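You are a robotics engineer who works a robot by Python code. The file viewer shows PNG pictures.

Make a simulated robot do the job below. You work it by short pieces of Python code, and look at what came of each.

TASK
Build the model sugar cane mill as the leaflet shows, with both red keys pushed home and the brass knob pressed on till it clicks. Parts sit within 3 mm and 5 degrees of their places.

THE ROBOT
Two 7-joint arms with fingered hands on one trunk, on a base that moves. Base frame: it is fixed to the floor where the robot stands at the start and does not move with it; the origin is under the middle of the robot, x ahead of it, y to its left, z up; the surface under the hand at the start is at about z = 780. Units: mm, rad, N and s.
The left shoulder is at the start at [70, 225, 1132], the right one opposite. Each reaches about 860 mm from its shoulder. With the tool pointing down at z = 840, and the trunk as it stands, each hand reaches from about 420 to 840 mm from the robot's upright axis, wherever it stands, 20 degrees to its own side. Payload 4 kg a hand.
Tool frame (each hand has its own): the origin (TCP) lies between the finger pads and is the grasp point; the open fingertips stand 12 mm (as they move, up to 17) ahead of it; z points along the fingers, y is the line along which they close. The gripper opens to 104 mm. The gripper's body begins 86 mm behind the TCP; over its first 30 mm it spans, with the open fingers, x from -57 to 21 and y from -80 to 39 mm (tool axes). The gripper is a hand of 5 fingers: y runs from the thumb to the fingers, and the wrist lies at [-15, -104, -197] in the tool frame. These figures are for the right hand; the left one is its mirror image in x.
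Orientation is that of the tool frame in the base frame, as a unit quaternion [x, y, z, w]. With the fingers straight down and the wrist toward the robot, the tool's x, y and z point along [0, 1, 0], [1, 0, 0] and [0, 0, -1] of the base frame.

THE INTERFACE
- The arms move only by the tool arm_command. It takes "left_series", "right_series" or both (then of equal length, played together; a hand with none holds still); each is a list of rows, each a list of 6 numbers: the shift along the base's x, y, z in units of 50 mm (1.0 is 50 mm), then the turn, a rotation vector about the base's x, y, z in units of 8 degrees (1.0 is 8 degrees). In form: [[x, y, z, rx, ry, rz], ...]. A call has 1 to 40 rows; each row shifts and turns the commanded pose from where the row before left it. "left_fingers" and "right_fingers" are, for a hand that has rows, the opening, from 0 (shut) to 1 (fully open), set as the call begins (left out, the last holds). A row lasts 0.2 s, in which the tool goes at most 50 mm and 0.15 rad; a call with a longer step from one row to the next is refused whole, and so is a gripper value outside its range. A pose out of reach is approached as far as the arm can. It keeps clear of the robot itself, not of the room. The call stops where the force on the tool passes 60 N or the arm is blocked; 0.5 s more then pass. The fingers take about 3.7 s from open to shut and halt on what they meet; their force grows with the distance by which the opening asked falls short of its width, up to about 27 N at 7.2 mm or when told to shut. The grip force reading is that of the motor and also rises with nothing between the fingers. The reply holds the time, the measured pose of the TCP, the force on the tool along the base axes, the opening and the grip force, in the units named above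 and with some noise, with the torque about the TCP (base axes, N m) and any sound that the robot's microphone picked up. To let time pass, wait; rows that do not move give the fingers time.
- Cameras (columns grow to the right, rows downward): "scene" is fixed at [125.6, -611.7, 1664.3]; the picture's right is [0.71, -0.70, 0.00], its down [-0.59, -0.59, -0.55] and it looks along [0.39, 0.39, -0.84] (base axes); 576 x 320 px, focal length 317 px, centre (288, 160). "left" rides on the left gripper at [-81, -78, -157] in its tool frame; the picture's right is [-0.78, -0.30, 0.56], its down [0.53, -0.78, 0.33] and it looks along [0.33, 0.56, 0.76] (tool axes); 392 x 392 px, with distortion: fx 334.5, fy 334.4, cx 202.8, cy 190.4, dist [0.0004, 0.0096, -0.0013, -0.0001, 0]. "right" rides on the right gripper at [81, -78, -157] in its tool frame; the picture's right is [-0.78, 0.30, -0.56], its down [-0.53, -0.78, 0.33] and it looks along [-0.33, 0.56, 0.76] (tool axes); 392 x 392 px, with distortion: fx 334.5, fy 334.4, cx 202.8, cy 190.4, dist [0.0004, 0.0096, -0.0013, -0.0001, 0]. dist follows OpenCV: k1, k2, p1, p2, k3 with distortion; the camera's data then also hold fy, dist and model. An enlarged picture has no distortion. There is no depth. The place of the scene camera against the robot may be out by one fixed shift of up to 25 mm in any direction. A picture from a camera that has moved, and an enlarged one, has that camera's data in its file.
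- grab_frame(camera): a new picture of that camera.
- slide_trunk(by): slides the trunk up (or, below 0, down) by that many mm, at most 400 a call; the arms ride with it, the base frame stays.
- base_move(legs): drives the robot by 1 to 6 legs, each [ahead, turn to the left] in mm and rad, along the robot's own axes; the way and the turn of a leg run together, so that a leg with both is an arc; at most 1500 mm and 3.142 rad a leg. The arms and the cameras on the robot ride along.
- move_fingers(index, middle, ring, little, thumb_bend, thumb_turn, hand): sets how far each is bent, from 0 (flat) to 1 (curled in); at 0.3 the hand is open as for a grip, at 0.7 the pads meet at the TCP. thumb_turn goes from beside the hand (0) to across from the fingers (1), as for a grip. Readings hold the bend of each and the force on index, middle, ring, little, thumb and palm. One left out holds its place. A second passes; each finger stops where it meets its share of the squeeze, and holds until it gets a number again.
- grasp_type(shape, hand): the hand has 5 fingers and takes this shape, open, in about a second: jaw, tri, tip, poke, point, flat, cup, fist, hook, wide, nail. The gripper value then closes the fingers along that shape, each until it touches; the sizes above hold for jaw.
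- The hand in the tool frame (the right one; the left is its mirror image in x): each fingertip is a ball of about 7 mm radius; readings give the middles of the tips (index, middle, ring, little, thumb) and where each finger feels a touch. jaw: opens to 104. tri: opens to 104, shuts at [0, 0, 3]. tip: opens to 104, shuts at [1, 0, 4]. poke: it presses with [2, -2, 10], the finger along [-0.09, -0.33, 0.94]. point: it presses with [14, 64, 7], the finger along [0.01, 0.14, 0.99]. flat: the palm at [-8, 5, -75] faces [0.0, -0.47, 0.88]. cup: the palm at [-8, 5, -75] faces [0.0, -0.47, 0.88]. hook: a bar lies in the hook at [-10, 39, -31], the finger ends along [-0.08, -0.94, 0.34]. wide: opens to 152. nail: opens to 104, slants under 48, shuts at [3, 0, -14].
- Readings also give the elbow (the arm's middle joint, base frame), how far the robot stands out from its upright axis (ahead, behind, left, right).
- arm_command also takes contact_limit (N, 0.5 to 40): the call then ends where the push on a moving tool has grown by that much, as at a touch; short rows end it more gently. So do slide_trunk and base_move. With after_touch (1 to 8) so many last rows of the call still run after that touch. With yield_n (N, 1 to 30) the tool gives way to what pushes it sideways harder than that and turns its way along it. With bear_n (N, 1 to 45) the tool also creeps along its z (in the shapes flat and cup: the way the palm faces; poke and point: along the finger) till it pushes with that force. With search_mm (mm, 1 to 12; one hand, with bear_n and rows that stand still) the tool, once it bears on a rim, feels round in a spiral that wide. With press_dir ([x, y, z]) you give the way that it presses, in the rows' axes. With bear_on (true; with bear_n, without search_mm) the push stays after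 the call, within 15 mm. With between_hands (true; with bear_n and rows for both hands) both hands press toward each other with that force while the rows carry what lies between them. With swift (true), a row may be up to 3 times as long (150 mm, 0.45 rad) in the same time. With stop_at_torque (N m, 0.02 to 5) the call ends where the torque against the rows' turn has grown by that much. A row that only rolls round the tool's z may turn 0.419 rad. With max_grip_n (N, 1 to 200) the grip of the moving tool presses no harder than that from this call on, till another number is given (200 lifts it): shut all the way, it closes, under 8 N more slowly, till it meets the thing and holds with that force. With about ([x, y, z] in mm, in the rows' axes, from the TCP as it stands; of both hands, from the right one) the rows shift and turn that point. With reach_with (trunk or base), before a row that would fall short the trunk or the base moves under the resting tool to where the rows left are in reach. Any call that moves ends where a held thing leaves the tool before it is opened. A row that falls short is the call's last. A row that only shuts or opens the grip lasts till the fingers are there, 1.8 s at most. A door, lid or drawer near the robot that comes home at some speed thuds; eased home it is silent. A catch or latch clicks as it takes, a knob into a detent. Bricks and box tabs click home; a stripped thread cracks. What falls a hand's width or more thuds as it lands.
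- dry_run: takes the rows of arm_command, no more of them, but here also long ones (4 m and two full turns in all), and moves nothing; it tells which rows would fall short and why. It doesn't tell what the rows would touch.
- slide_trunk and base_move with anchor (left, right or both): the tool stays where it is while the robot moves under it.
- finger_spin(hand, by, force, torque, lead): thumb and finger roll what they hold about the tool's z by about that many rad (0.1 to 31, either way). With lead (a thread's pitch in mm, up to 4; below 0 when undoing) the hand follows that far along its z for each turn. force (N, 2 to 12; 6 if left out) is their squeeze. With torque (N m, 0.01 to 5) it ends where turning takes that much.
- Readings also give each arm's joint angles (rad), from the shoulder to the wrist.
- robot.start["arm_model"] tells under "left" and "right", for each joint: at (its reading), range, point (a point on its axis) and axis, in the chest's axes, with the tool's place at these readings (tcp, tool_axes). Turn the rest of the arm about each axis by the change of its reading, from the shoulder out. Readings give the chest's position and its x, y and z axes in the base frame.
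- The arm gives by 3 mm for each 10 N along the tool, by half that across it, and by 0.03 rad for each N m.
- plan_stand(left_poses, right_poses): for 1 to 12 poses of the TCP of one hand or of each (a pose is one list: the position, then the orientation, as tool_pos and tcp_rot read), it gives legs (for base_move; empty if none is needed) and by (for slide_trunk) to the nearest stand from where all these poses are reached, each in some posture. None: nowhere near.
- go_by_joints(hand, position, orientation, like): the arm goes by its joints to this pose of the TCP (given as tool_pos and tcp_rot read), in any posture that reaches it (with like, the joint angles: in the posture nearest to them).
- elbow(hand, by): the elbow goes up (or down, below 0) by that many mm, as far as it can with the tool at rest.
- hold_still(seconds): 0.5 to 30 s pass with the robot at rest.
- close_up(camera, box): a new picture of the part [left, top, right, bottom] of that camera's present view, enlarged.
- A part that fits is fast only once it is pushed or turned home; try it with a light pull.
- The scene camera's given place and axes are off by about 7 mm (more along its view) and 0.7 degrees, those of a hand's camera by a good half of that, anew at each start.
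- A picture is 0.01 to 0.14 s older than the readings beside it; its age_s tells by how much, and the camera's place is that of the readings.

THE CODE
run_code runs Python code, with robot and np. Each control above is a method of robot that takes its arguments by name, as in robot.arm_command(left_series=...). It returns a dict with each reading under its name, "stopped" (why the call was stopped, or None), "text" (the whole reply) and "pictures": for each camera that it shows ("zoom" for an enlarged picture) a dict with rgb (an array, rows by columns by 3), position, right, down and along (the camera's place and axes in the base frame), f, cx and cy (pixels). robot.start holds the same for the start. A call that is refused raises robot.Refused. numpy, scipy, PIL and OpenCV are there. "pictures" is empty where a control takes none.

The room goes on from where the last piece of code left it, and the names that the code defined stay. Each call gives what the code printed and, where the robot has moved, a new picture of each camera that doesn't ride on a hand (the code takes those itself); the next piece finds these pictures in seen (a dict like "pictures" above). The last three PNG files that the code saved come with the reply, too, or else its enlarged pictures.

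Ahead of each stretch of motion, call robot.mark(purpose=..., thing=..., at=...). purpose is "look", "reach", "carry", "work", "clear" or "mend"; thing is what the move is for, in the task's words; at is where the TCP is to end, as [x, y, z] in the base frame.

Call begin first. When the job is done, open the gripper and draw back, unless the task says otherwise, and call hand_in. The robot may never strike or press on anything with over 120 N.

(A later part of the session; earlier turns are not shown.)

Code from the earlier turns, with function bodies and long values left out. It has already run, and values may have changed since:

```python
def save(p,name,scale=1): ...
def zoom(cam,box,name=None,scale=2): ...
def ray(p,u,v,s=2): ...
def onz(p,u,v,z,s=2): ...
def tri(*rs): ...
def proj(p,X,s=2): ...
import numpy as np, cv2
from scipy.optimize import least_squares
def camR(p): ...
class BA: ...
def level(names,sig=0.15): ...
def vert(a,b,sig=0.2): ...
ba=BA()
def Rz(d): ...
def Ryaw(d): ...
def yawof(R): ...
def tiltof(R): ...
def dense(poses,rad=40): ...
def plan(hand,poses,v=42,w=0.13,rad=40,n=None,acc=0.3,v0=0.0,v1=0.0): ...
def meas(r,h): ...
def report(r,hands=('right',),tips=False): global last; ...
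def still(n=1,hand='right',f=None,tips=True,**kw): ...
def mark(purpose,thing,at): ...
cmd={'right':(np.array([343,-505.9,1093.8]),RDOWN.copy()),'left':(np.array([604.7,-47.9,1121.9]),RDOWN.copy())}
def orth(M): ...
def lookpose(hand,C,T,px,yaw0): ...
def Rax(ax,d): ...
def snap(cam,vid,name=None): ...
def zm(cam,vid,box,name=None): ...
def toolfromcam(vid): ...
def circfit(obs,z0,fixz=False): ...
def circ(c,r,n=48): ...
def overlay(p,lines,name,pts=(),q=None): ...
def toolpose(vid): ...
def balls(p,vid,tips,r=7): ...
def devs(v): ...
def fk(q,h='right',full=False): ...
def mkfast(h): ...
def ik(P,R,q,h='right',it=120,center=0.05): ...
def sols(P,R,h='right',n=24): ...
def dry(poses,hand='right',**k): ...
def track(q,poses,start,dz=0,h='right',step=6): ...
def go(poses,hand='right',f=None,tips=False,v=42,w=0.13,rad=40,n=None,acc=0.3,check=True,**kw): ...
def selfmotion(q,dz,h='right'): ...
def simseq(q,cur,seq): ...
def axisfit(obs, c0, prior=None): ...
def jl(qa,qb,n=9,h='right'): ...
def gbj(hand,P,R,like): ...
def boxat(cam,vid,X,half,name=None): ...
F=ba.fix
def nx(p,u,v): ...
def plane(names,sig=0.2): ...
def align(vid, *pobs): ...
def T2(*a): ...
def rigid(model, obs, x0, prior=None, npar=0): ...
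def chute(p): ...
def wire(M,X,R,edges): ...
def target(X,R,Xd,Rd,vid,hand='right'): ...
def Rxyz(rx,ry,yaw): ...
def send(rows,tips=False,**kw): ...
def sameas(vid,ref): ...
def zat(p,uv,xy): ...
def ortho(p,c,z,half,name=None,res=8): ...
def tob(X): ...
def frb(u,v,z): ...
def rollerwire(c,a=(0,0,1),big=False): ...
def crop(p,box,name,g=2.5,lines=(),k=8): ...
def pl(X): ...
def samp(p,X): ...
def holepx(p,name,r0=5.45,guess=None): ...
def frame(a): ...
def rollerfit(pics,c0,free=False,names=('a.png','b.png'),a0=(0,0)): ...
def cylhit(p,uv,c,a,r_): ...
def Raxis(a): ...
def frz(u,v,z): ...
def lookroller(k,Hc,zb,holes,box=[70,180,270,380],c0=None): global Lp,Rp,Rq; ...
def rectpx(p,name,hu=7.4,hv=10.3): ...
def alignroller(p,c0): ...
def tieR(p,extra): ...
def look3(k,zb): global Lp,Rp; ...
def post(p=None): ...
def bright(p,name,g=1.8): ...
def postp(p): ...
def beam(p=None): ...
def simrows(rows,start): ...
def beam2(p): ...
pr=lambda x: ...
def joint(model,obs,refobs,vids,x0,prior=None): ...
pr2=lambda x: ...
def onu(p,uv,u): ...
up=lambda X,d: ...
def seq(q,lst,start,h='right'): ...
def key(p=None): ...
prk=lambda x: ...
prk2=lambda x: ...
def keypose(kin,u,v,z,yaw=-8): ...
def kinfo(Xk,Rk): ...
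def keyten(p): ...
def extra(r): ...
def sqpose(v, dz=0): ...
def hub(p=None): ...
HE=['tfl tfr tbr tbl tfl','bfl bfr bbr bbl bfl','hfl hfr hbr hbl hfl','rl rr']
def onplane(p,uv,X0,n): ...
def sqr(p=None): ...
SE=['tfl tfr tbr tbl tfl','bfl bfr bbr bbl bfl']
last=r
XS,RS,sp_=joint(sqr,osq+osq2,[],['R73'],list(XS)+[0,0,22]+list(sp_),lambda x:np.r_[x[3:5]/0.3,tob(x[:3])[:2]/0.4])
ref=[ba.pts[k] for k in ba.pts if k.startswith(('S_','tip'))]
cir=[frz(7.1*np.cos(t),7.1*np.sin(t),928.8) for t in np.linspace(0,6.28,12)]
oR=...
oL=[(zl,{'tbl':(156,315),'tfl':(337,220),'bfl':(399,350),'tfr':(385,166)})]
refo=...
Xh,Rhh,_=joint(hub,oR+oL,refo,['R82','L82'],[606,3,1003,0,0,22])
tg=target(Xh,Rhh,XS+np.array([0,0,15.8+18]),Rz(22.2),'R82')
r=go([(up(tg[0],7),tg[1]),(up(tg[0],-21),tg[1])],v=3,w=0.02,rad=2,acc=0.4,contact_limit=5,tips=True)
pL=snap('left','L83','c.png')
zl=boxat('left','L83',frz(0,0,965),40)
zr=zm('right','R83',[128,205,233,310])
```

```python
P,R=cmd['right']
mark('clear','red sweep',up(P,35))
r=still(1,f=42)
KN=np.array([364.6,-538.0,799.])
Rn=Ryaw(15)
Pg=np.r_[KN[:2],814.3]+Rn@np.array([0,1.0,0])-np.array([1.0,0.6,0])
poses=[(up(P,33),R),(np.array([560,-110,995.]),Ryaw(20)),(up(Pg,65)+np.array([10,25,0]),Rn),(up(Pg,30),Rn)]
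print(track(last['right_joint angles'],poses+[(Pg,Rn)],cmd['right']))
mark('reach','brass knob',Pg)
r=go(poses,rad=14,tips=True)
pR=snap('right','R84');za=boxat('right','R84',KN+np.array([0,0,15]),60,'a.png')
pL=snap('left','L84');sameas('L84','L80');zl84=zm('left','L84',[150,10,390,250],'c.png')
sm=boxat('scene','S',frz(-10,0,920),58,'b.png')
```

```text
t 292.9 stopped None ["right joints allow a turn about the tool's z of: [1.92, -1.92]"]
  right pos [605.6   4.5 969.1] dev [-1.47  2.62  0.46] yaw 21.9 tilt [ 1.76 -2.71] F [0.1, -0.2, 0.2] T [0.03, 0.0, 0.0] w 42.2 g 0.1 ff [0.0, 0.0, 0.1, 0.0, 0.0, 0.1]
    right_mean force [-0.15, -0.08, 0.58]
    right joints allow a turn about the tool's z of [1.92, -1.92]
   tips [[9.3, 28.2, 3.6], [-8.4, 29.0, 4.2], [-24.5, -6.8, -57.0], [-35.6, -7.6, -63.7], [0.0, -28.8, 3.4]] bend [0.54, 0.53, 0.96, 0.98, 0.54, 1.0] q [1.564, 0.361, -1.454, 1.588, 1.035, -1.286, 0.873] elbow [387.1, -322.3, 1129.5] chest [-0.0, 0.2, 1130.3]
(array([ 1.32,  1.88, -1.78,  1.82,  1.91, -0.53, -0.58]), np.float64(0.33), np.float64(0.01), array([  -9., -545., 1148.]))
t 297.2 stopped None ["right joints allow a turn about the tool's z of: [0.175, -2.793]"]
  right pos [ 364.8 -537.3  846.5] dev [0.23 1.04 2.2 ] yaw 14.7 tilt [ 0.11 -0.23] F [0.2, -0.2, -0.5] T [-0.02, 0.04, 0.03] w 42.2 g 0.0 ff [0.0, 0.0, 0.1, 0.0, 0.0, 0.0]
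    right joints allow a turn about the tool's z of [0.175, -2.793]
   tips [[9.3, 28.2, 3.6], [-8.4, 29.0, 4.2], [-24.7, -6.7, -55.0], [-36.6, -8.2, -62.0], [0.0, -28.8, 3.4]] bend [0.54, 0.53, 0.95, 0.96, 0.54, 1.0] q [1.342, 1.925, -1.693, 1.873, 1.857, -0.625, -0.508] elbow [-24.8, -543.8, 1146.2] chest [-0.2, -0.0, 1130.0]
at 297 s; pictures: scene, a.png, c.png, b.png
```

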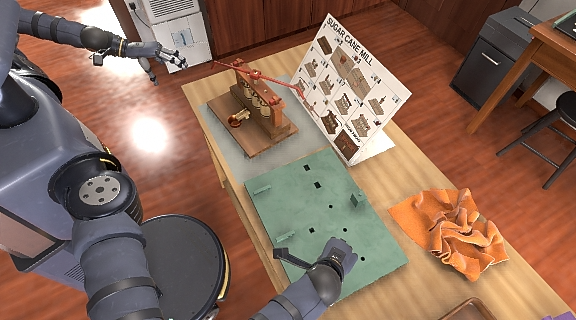

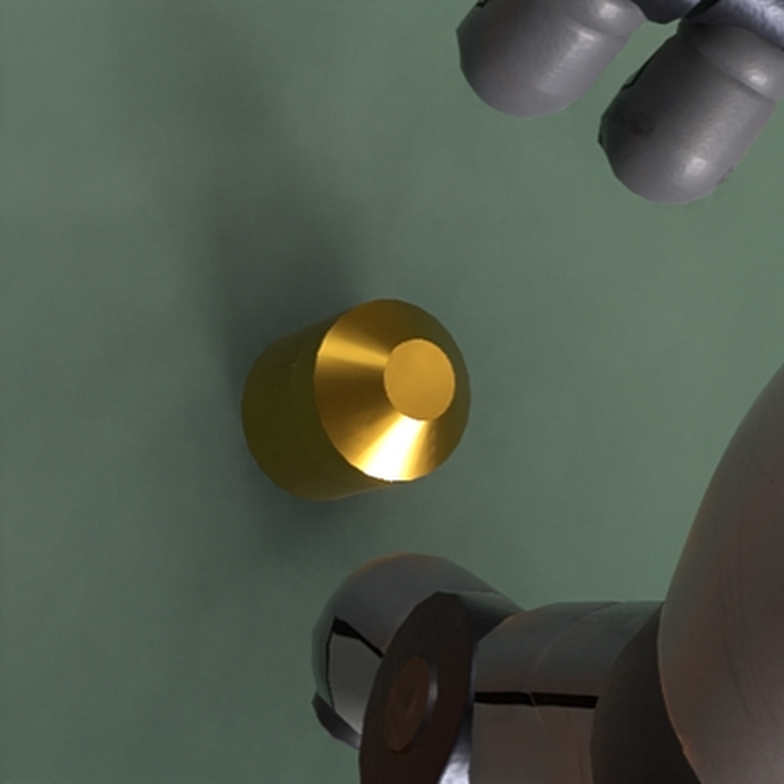

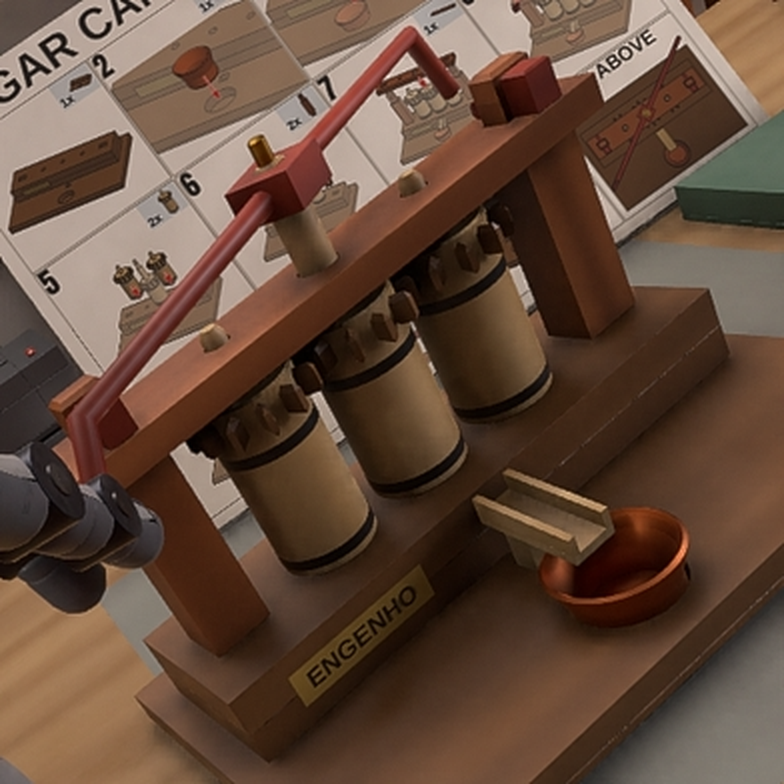

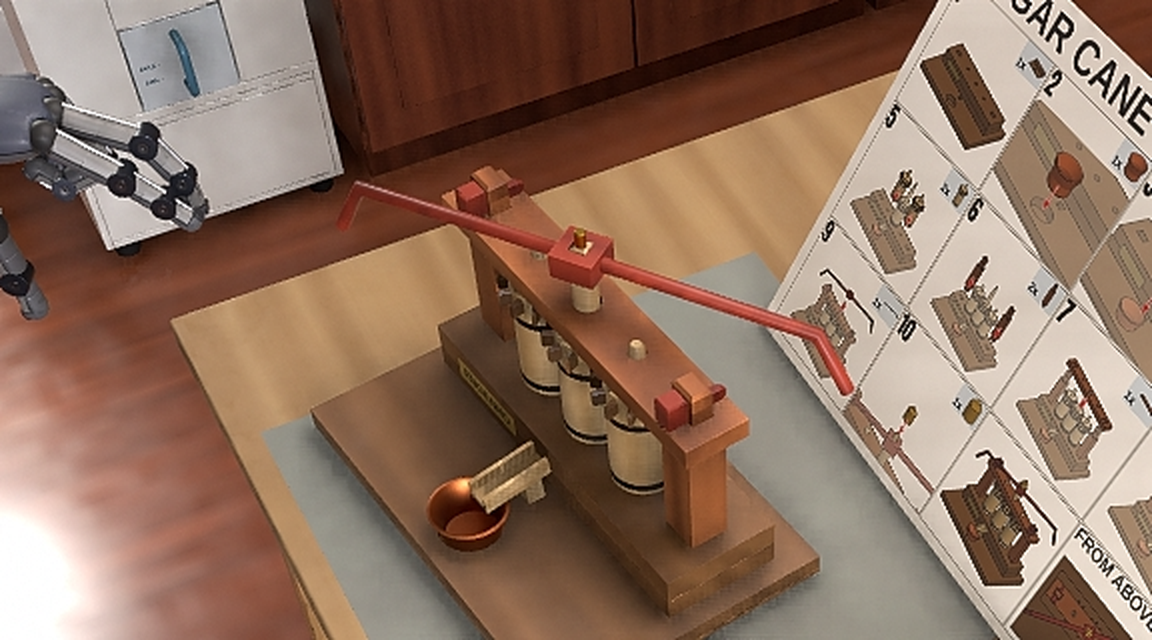

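```python
qz=F(za);Ks=np.array(onz(qz,392.5,391,814.7));Kt=np.array(onz(qz,419.5,379.5,819.5));print(Ks,Kt)
Pt,Rt=toolpose('R84');devs('R84');kb=np.r_[(Ks[:2]+Kt[:2])/2,799.2];d=Rt.T@(kb-Pt);print('knob bottom in tool',d)
P,R=cmd['right']
Pg=P+Rt@(d-np.array([0,-0.5,14.8]));print(Pg,Pg-P)
if np.linalg.norm((Pg-P)[:2])<5:
    r=go([(Pg,R)],f=32,v=6,acc=0.4,contact_limit=4,tips=True)
    pR=snap('right','R85');zr=zm('right','R85',[150,205,250,305]);bright(zr,'a.png',1.3)
```

```text
[ 364.62 -537.76  814.7 ] [ 365.08 -537.77  819.5 ]
R84 cam-cmd [-1.15  1.71  0.02] [-4.73  0.65 -6.63] meas-cmd [0.23 1.04 2.2 ] [-4.02 -1.96 -5.2 ]
knob bottom in tool [-1.26  1.18 45.12]
[ 366.49 -539.28  813.98] [  1.93  -0.94 -30.32]
t 299.3 stopped None ["right joints allow a turn about the tool's z of: [0.0, -2.793]"]
  right pos [ 366.4 -536.2  814. ] dev [-0.09  3.08  0.02] yaw 14.7 tilt [ 0.11 -0.23] F [0.5, -0.6, 0.2] T [-0.06, 0.01, 0.02] w 32.4 g 0.1 ff [0.1, 0.0, 0.0, 0.0, 0.0, 0.1]
    right joints allow a turn about the tool's z of [0.0, -2.793]
   tips [[9.7, 22.9, 3.6], [-9.8, 22.6, 4.3], [-25.5, -6.5, -55.1], [-35.8, -8.1, -61.6], [-0.3, -24.2, 3.1]] bend [0.57, 0.58, 0.95, 0.96, 0.57, 1.0] q [1.323, 1.88, -1.772, 1.836, 1.874, -0.531, -0.546] elbow [-8.9, -545.6, 1145.9] chest [-0.1, -0.1, 1130.0]
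at 299 s; pictures: scene, a.png
```

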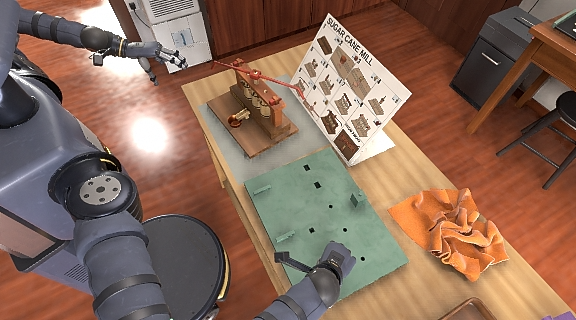

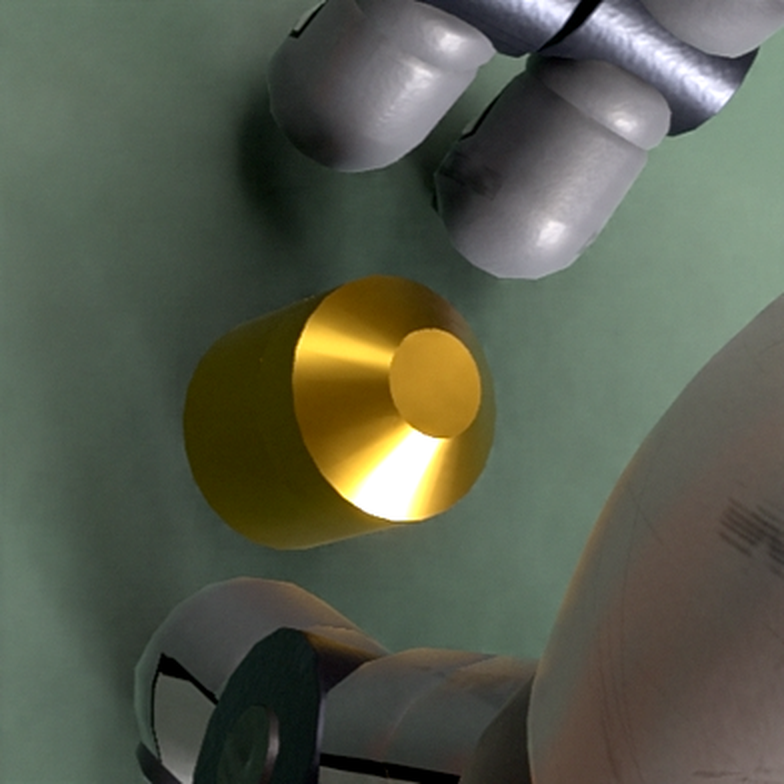

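```python
qz=F(zr);Ks=np.array(onz(qz,394.5,398.5,814.9));Pt,Rt=toolpose('R85');d=Rt.T@(Ks-Pt);print('shoulder in tool',d)
if abs(d[0])<1.6 and abs(d[1])<2.5:
    r=still(1,f=0,max_grip_n=13)
    if last['right_finger forces'][4]<9: r=still(2,f=0,max_grip_n=13)
    pR=snap('right','R86');zr=zm('right','R86',[150,205,250,305]);bright(zr,'a.png',1.3)
```

```text
shoulder in tool [-0.65 -1.26 -1.1 ]
t 301.0 stopped None ["right joints allow a turn about the tool's z of: [0.0, -2.793]"]
  right pos [ 366.3 -536.2  814. ] dev [-0.19  3.08  0.02] yaw 14.7 tilt [-0.05 -0.25] F [-0.8, -0.2, -0.1] T [-0.04, -0.01, 0.01] w 8.5 g 13.1 ff [7.3, 6.3, 0.0, 0.0, 12.2, 0.0]
    right_mean force [0.02, -0.06, 0.15]
    right_touch [[7.1, 4.7, 3.3], [-6.2, 7.7, 3.0], None, None, [-0.9, -7.4, 2.1]]
    right joints allow a turn about the tool's z of [0.0, -2.793]
   tips [[9.9, 9.2, 3.8], [-8.9, 10.9, 4.9], [-24.8, -6.2, -60.0], [-36.0, -7.8, -65.6], [0.3, -12.8, 1.0]] bend [0.68, 0.68, 0.98, 0.99, 0.65, 1.0] q [1.323, 1.88, -1.772, 1.836, 1.874, -0.531, -0.546] elbow [-8.9, -545.6, 1145.9] chest [-0.1, -0.0, 1130.0]
at 301 s; pictures: scene, a.png
```

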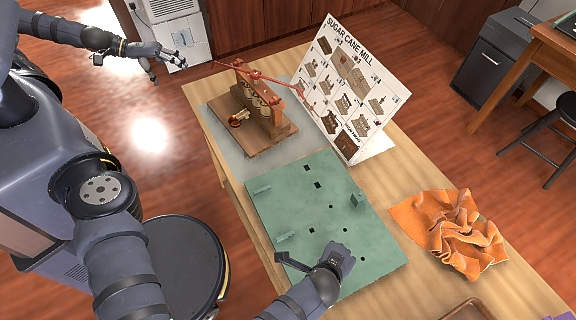

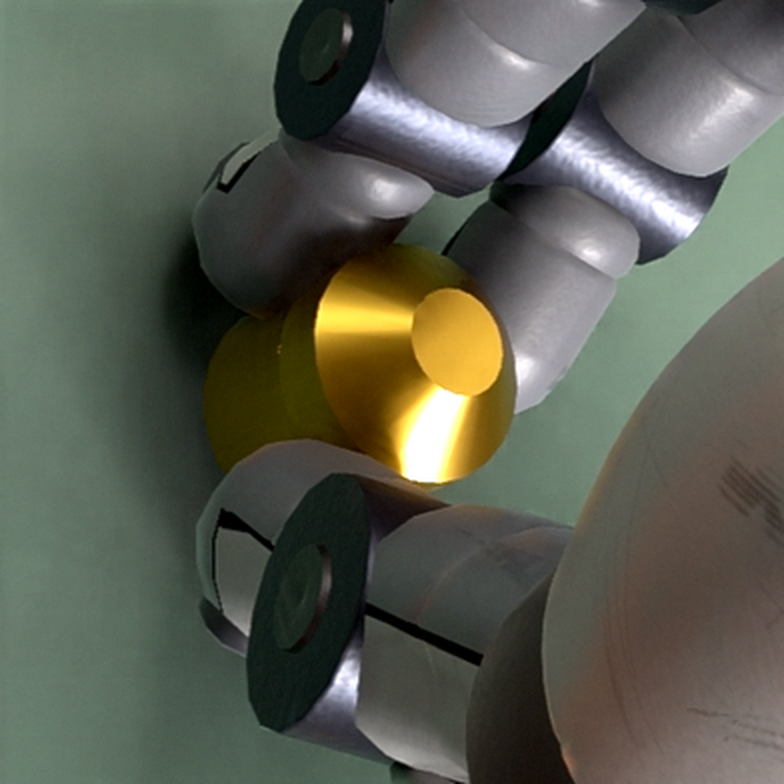

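```python
P,R=cmd['right']
R26=Ryaw(26)
PH=np.r_[XS[:2],1001.0]-R26@np.array([-0.5,2.0,0])-np.array([0.4,1.4,0])
poses=[(up(P,25),R),(np.array([460,-330,900.]),Ryaw(20)),(np.array([575,-105,1002.]),R26),(up(PH,3),R26),(PH,R26)]
print(track(last['right_joint angles'],poses,cmd['right']))
mark('carry','brass knob',up(PH,-13))
r=go(poses,v=32,acc=0.18,rad=18,tips=True)
pR=snap('right','R87');pL=snap('left','L87');sameas('L87','L80')
zl=boxat('left','L87',frz(0,0,985),33);bright(zl,'a.png',1.6)
zr=zm('right','R87',[140,205,240,305]);bright(zr,'b.png',1.6)
```

```text
(array([ 1.61,  0.4 , -1.42,  1.57,  1.17, -1.25,  0.76]), np.float64(0.35), np.float64(0.002), array([ 382., -334., 1147.]))
t 306.5 stopped None ["right joints allow a turn about the tool's z of: [2.094, -1.745]"]
  right pos [ 605.5    2.1 1001.4] dev [1.5  1.49 0.4 ] yaw 25.9 tilt [-0.09 -0.35] F [0.6, 0.3, 0.0] T [-0.02, -0.01, 0.01] w 7.8 g 9.0 ff [6.6, 5.7, 0.0, 0.1, 8.6, 0.1]
    right_touch [[7.2, 4.3, 2.5], [-5.1, 7.2, 3.4], None, None, [0.5, -9.4, 1.9]]
    right joints allow a turn about the tool's z of [2.094, -1.745]
   tips [[9.6, 7.1, 4.6], [-7.2, 10.1, 4.2], [-25.1, -4.5, -65.1], [-36.2, -5.4, -70.7], [0.6, -14.0, 3.1]] bend [0.68, 0.68, 1.0, 1.0, 0.65, 1.0] q [1.621, 0.387, -1.428, 1.564, 1.178, -1.257, 0.764] elbow [384.5, -333.6, 1149.5] chest [0.1, 0.2, 1130.4]
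at 307 s; pictures: scene, a.png, b.png
```

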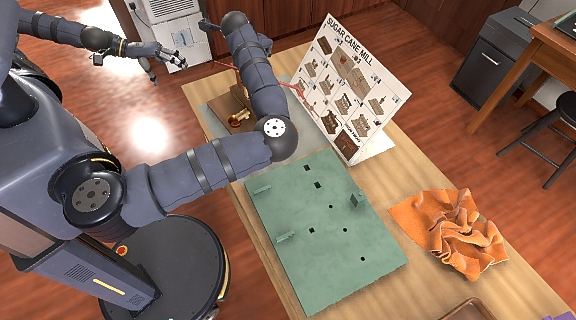

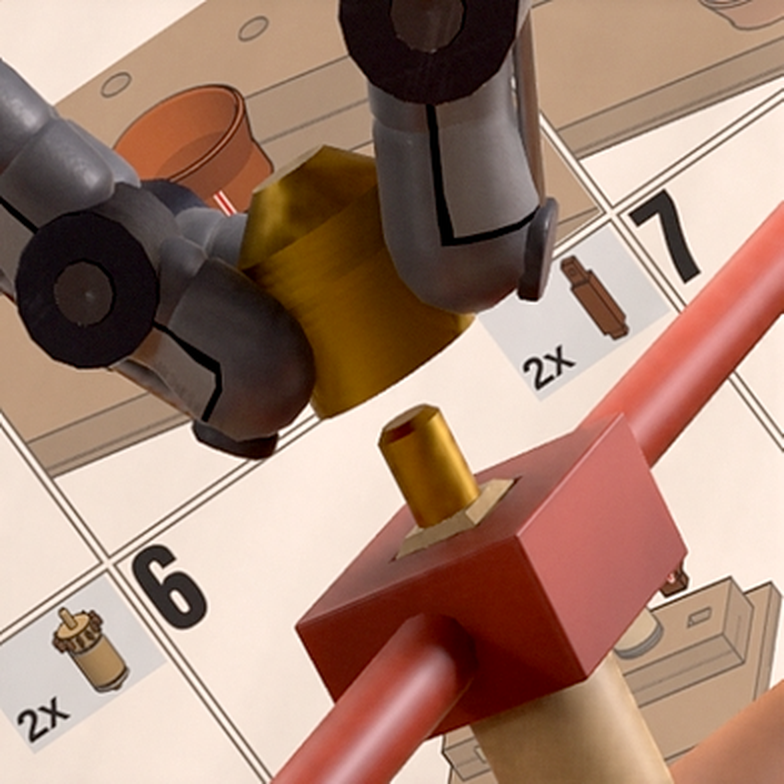

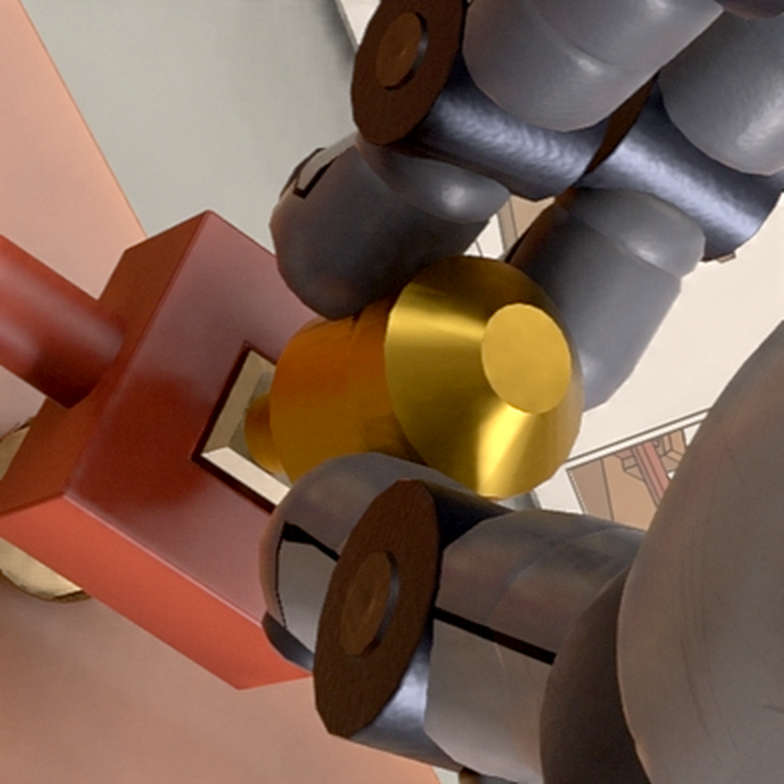

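```python
th=np.linspace(0,2*np.pi,181)
def knobfit(obs,refobs,vids,x0):
    def res(x):
        out=[]
        for i,v in enumerate(vids):
            d=x[8+6*i:14+6*i];ba.dv[v]=d;out+=list(d/np.array([1,1,1,3,3,3]))
        R=Rxyz(x[3],x[4],0);hs,ht,rr=x[5:8]
        out+=[(hs-15.6)/0.5,(ht-20.4)/0.5,(rr-9)/0.15]
        C={'bot':(0,rr),'sh':(hs,rr),'top':(ht,4)}
        for p,k in obs:
            q=F(p)
            for nm,uv in k.items():
                if nm.endswith('_c'):
                    h,rad=C[nm[:-2]]
                    W=np.array([proj(q,x[:3]+R@np.array([rad*np.cos(t),rad*np.sin(t),h])) for t in th[::5]])
                    for w in uv:
                        a=W[:-1];b=W[1:];t=np.clip(((w-a)*(b-a)).sum(1)/((b-a)**2).sum(1),0,1);out.append(np.linalg.norm(a+t[:,None]*(b-a)-w,axis=1).min()/1.5)
                else: out+=list((proj(q,x[:3]+R@np.array([0,0,C[nm][0]]))-uv)/1.5)
        for p,k in refobs:
            q=F(p)
            for nm,uv in k.items(): out+=list((proj(q,ba.pts[nm])-uv)/1.5)
        return np.array(out)
    s=least_squares(res,np.r_[x0,0,0,15.6,20.4,9,np.zeros(6*len(vids))],loss='soft_l1',f_scale=1.5);x=s.x;res(x)
    print('bottom',x[:3],'vs pin',x[:3]-ba.pts['S_pin'],'rx,ry',x[3:5],'par',x[5:8],'max res %.1f'%(np.abs(s.fun).max()*1.5),x[8:])
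    return x[:3],Rxyz(x[3],x[4],0)
ob=[(zl,{'top':(288,169.5),'bot':(395,365)}),(zr,{'top':(526.5,358.5),'sh_c':[(385,350),(582,400),(470,256),(497,498)],'bot_c':[(270,405),(283,350),(312,322),(282,467)]})]
refo=[(zl,{'S_pin':(408,418)}),(zr,{'S_tbl':(251,349),'S_tfl':(201,456)})]
Xn,Rn_=knobfit(ob,refo,['R87','L87'],[606,2,986])
tg=target(Xn,Rn_,ba.pts['S_pin']+np.array([0,0,1.5]),np.eye(3),'R87');print(tg[0]-cmd['right'][0])
```

```text
bottom [604.65   1.77 987.2 ] vs pin [-1.71 -0.65  5.06] rx,ry [-0.82  3.38] par [15.63 20.64  8.97] max res 2.4 [ 1.59  0.16  0.33 -0.83 -1.45  0.67  0.26  0.4  -0.16  0.97  0.03  2.  ]
[ 0.93  0.47 -3.55]
at 307 s; pictures: none, as the robot has not moved
```

```python
r=go([tg,(up(tg[0],-13),tg[1])],v=2.2,w=0.025,rad=1,acc=0.4,contact_limit=6,tips=True);print(extra(r),cmd['right'][0]-tg[0])
pR=snap('right','R88');pL=snap('left','L88');sameas('L88','L87')
zl=boxat('left','L88',frz(0,0,985),33);bright(zl,'a.png',1.6)
zr=zm('right','R88',[140,205,240,305]);bright(zr,'b.png',1.6)
```

```text
t 309.2 stopped None ["right joints allow a turn about the tool's z of: [2.269, -1.92]", 'heard: snap']
  right pos [605.4   2.9 987.2] dev [0.47 1.83 2.75] yaw 25.8 tilt [3.25 0.66] F [1.6, 0.0, 2.1] T [0.02, 0.01, -0.04] w 9.1 g 13.5 ff [9.7, 7.6, 0.1, 0.0, 12.0, 0.0]
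    right_touch [[6.5, 5.4, 3.3], [-6.9, 7.0, 3.6], None, None, [1.0, -8.8, 1.6]]
    right joints allow a turn about the tool's z of [2.269, -1.92]
   tips [[8.7, 9.4, 5.2], [-9.2, 10.1, 2.5], [-25.1, -4.5, -65.1], [-36.2, -5.4, -70.7], [1.0, -14.6, 2.8]] bend [0.69, 0.69, 1.0, 1.0, 0.65, 1.0] q [1.585, 0.414, -1.443, 1.625, 1.084, -1.208, 0.822] elbow [379.5, -340.7, 1138.2] chest [-0.2, 0.3, 1130.4]
['heard: snap'] [ -0.  -0. -13.]
at 309 s; pictures: scene, a.png, b.png
```

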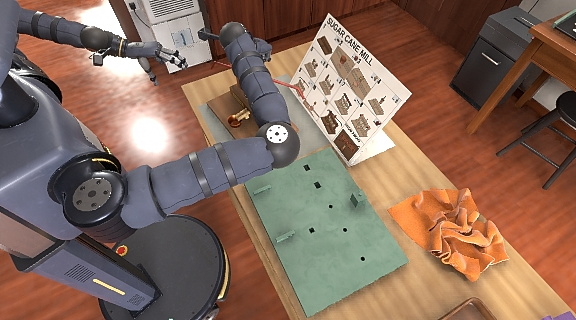

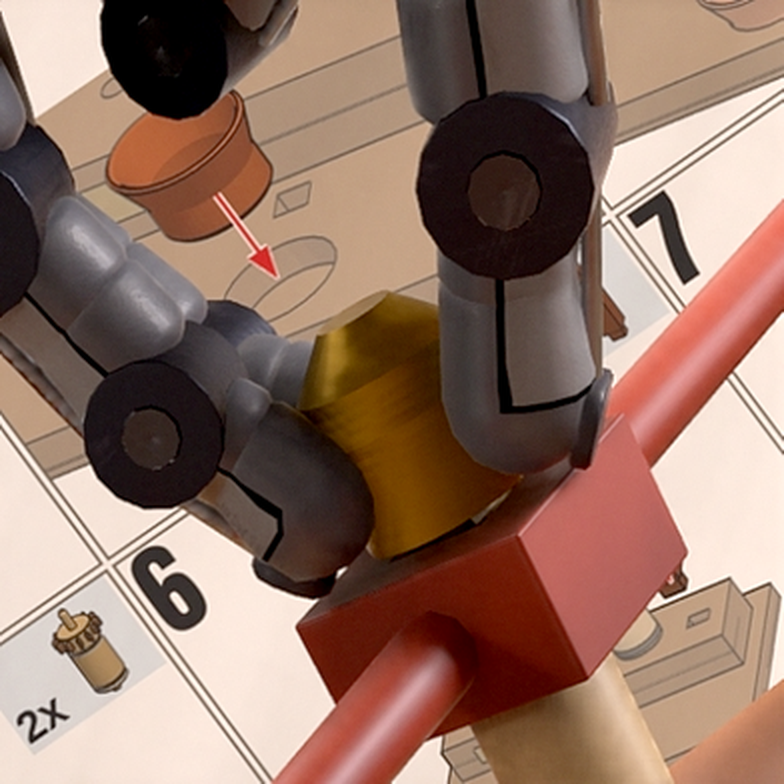

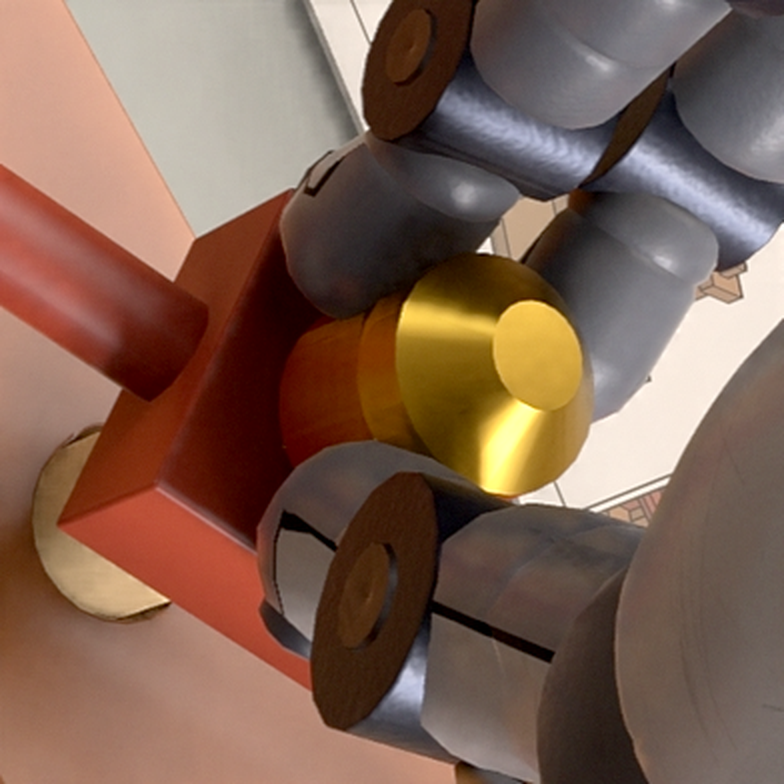

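```python
ob=[(zl,{'top':(351,314),'bot':(447,516)}),(zr,{'top':(537.5,355),'sh_c':[(396,345),(594,400),(482,253),(508,495)],'bot_c':[(279,405),(292,348),(291,462)]})]
dvL=ba.dv['L87'].copy();dvR=ba.dv['R87'].copy()
qq=F(zl);print('bottom z',zat(zl,(447,516),ba.pts['S_pin'][:2]),'top z',zat(zl,(351,314),ba.pts['S_pin'][:2]))
P,R=cmd['right'];Pn0=P.copy()
mark('work','brass knob',up(P,3.5))
r=go([(up(P,4.0),R)],v=1.5,acc=0.5,contact_limit=7,tips=False);print(extra(r))
r=robot.hold_still(seconds=0.5);last=r;report(r);print(extra(r))
pL=snap('left','L89');sameas('L89','L87')
zl=boxat('left','L89',frz(0,0,985),33);bright(zl,'a.png',1.6)
```

```text
bottom z (np.float64(971.8948312613348), np.float64(0.660560094374013)) top z (np.float64(993.3584756965924), np.float64(0.21281318585805883))
t 310.7 stopped None ["right joints allow a turn about the tool's z of: [2.269, -1.92]"]
  right pos [604.6   3.1 988.2] dev [-0.33  2.03 -0.25] yaw 25.8 tilt [3.06 0.78] F [0.2, 0.3, -1.0] T [0.03, 0.03, -0.03] w 7.9 g 13.3 ff [9.5, 8.0, 0.0, 0.0, 11.5, 0.1]
    right_touch [[4.7, 4.9, 2.9], [-6.0, 7.7, 3.3], None, None, [-0.7, -8.5, 2.5]]
    right joints allow a turn about the tool's z of [2.269, -1.92]
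[]
t 311.3 stopped None []
  right pos [604.6   3.2 988.3] dev [-0.33  2.13 -0.15] yaw 25.9 tilt [3.16 0.73] F [-0.8, 0.4, -1.5] T [0.0, 0.04, 0.02] w 7.6 g 12.9 ff [9.5, 8.0, 0.0, 0.1, 11.4, 0.0]
    right_mean force [0.26, 0.25, -1.42]
    right_touch [[4.8, 5.2, 2.8], [-5.5, 6.9, 3.5], None, None, [-1.0, -8.6, 1.7]]
[]
at 311 s; pictures: scene, a.png
```

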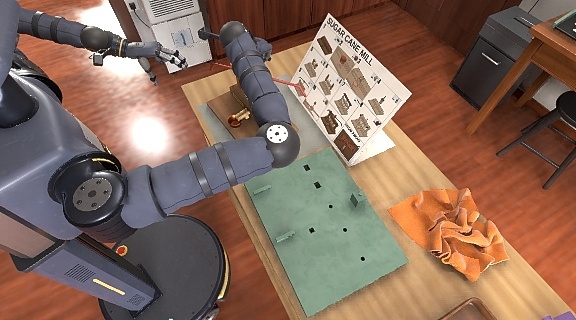

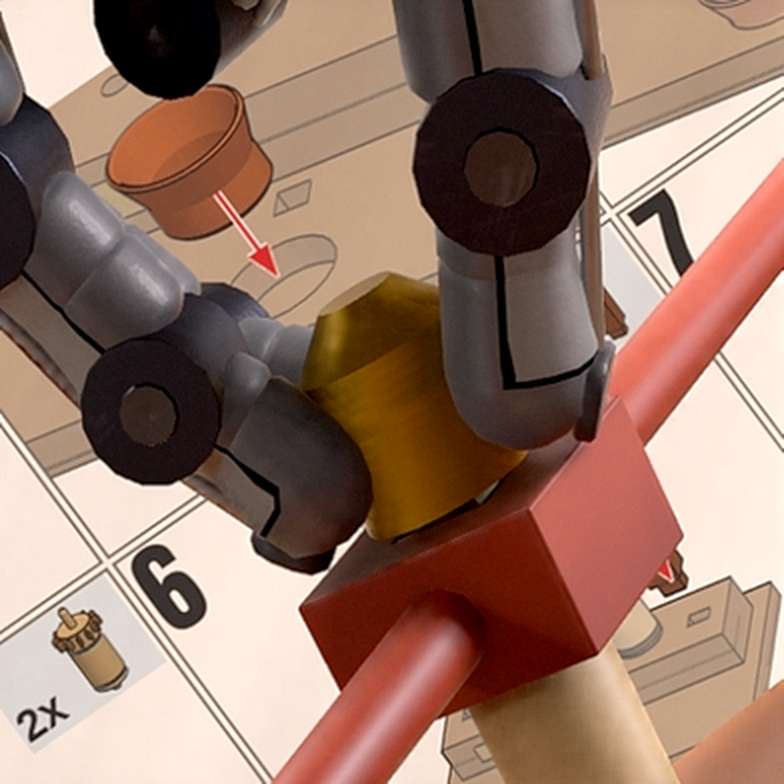

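```python
P,R=cmd['right']
r=go([(up(Pn0,0.6),R)],v=1.5,acc=0.5,contact_limit=6);print(extra(r))
pR=snap('right','R90','b.png');pL=snap('left','L90');sameas('L90','L87')
zl=zm('left','L90',[150,10,390,250],'a.png')
zl2=boxat('left','L90',frz(0,0,985),33);bright(zl2,'c.png',1.6)
```

```text
t 312.5 stopped None ["right joints allow a turn about the tool's z of: [2.269, -1.92]"]
  right pos [605.3   2.8 987.8] dev [0.37 1.73 2.75] yaw 25.9 tilt [3.32 0.76] F [0.2, 0.0, 1.7] T [-0.01, 0.03, -0.03] w 7.6 g 12.6 ff [9.7, 8.1, 0.0, 0.0, 11.5, 0.0]
    right_touch [[5.4, 4.9, 3.6], [-5.5, 7.2, 2.6], None, None, [-1.9, -8.8, 3.1]]
    right joints allow a turn about the tool's z of [2.269, -1.92]
[]
at 313 s; pictures: scene, b.png, a.png, c.png
```

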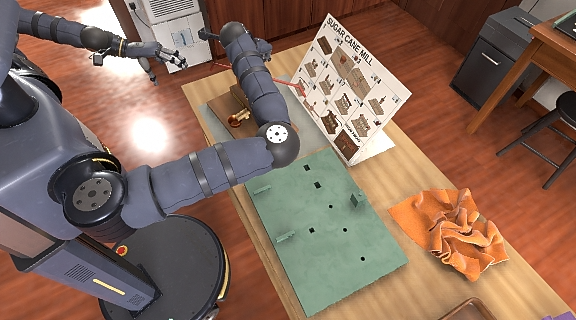

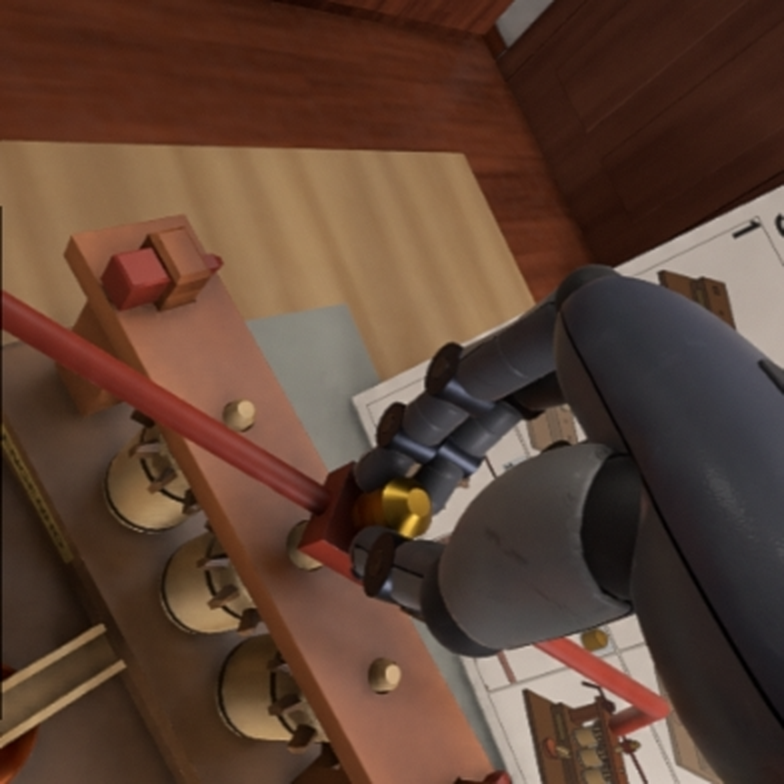

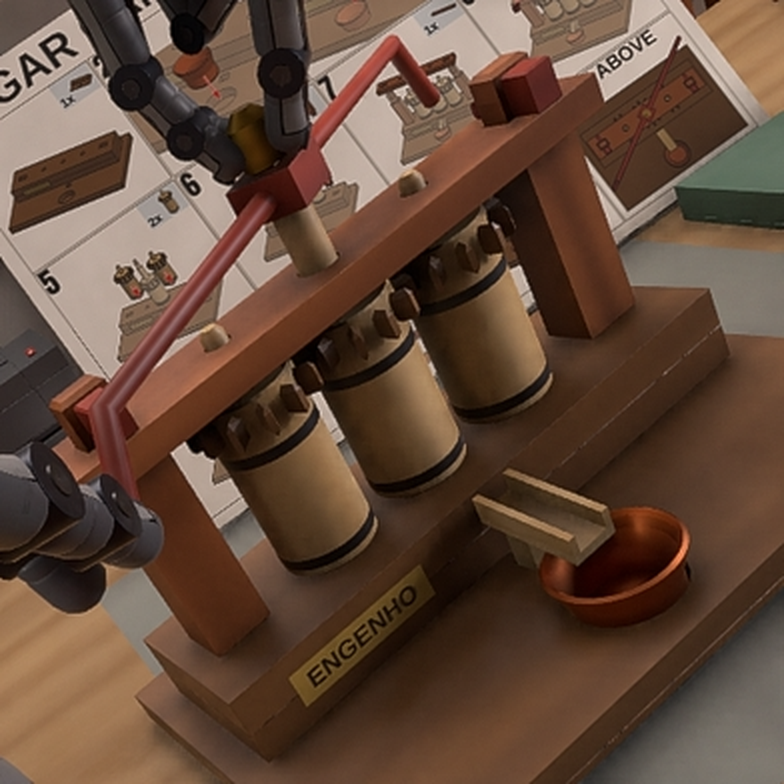

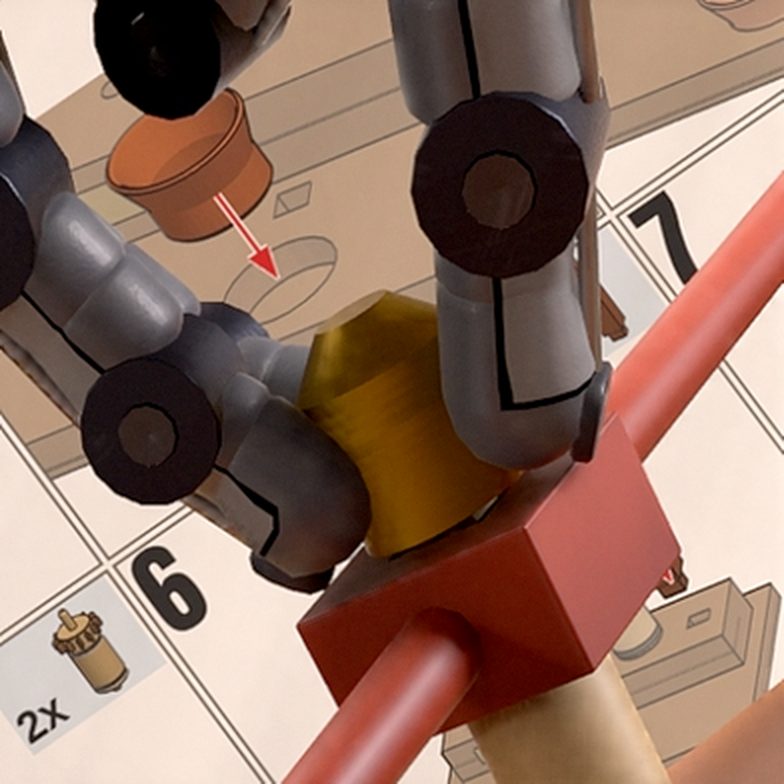

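```python
def sweepfit(oL,oR,vids,refo=()):
    return joint(hub,oL+oR,list(refo),vids,[606,2,971,0,0,24],lambda x:np.r_[(x[:2]-XS[:2])/0.7])
oL=[(zl,{'rl':(105,406),'rr':(393,42)}),(zl2,{'tbl':(298,623),'tfl':(524,530),'bfl':(593,671),'bfr':(680,553),'tfr':(615,413)})]
oR=[(pR,{('rl','rr'):[(2,311),(322,499)],'rr':(663,707)})]
Xs_,Rs_,_=sweepfit(oL,oR,['R90','L90'],[(zl,{'tipL':(209,328),'blk_fr':(709,289),'blk_fl':(237,708)}),(pR,{'tipL':(244,410)})])
# before the knob
Xs0,Rs0,_=sweepfit([(zl84,{'rl':(82,418),'rr':(411,32)}),(sm,{'rl':(358,187),'rr':(816,335)})],[],['L84'],[(zl84,{'tipL':(208,329),'blk_fr':(709,289),'blk_fl':(237,708)})])
lf=boxat('scene','S',ba.pts['leafknob'],22,'a.png')
```

```text
pos [606.94   1.34 971.73] mill [  0.66  -0.84 142.97] rx,ry,yaw [ 0.63 -0.73 25.22] par [] 
  sd [0.64 0.65 0.53 0.23 0.37 0.2 ] max res 5.2 dv [ 1.24 -1.02 -0.21 -0.81 -0.96 -0.68 -0.93  1.97  0.36  2.52 -2.33 -0.81]
pos [606.44   2.36 971.32] mill [  0.03   0.1  142.55] rx,ry,yaw [-6.86 17.77 21.87] par [] 
  sd [0.69 0.63 0.55 2.98 7.47 0.24] max res 5.9 dv [ 0.12  1.24  0.07  2.3  -1.42 -0.54]
at 313 s; pictures: a.png
```

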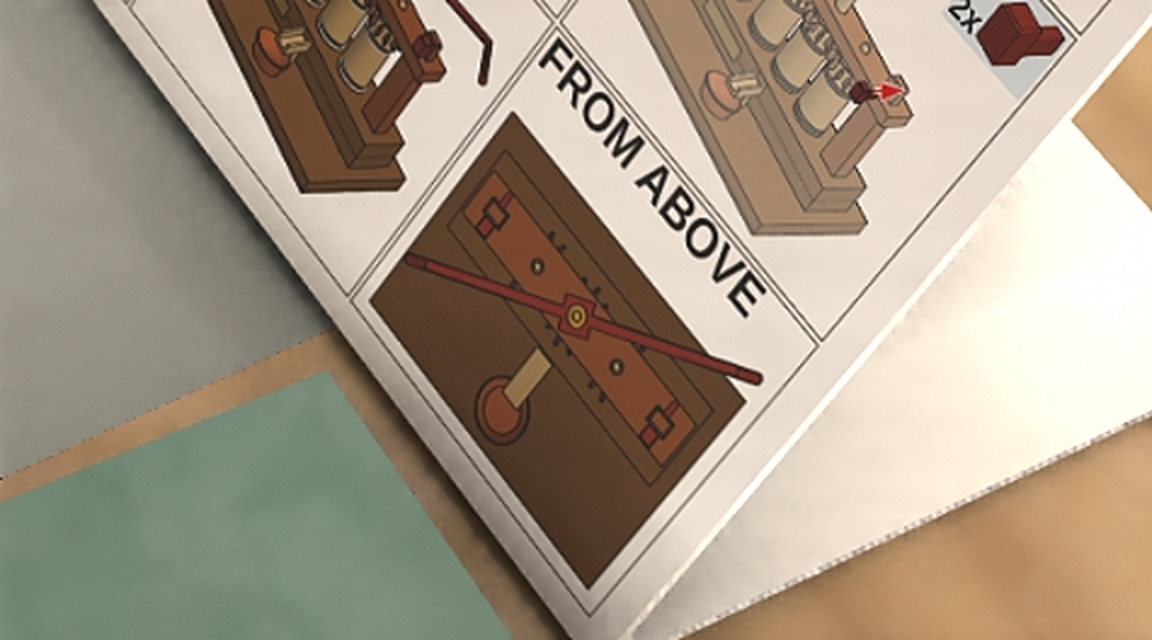

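```python
import cv2
Hh=cv2.getPerspectiveTransform(np.float32([(513,111),(747,398),(588,590),(369,300)]),np.float32([(65,150),(65,-150),(-135,-150),(-135,150)]))
W=cv2.perspectiveTransform(np.float32([[(411,259),(757,378),(577,316),(496,213),(660,424)]]),Hh)[0];print(W,np.degrees(np.arctan2(W[1,0]-W[0,0],W[0,1]-W[1,1])))
P,R=cmd['right'];Pt,Rt=toolpose('R90')
dR=Rz(-3.3);ax=np.r_[XS[:2],Pt[2]]
Pn=P+(ax+dR@(Pt-ax)-Pt)
mark('work','red sweep',Pn)
r=go([(Pn,dR@R)],n=4,tips=True);print(extra(r))
pR=snap('right','R91','b.png');pL=snap('left','L91');sameas('L91','L90')
zl=zm('left','L91',[150,10,390,250],'a.png')
zl2=boxat('left','L91',frz(0,0,985),33);bright(zl2,'c.png',1.6)
```

```text
[[ -83.15  142.3 ]
 [  81.18 -146.07]
 [  -1.04   -1.67]
 [  -0.47  107.3 ]
 [  -2.84 -110.02]] 29.677982
t 313.8 stopped None ["right joints allow a turn about the tool's z of: [2.094, -2.094]"]
  right pos [603.7   2.5 986.6] dev [-1.28  1.38  1.55] yaw 22.7 tilt [3.37 0.51] F [0.4, -0.1, 2.3] T [0.01, 0.04, 0.03] w 7.6 g 13.1 ff [9.9, 8.4, 0.0, 0.0, 11.9, 0.0]
    right_touch [[4.9, 5.2, 3.4], [-6.2, 6.7, 2.9], None, None, [-0.6, -8.9, 0.9]]
    right joints allow a turn about the tool's z of [2.094, -2.094]
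   tips [[7.9, 8.1, 4.0], [-8.9, 10.4, 3.7], [-25.1, -4.5, -65.1], [-36.2, -5.4, -70.7], [-1.4, -13.7, 3.4]] bend [0.69, 0.68, 1.0, 1.0, 0.66, 1.0] q [1.587, 0.403, -1.447, 1.634, 1.052, -1.241, 0.887] elbow [378.9, -337.7, 1138.4] chest [-0.3, 0.2, 1130.4]
[]
at 314 s; pictures: scene, b.png, a.png, c.png
```

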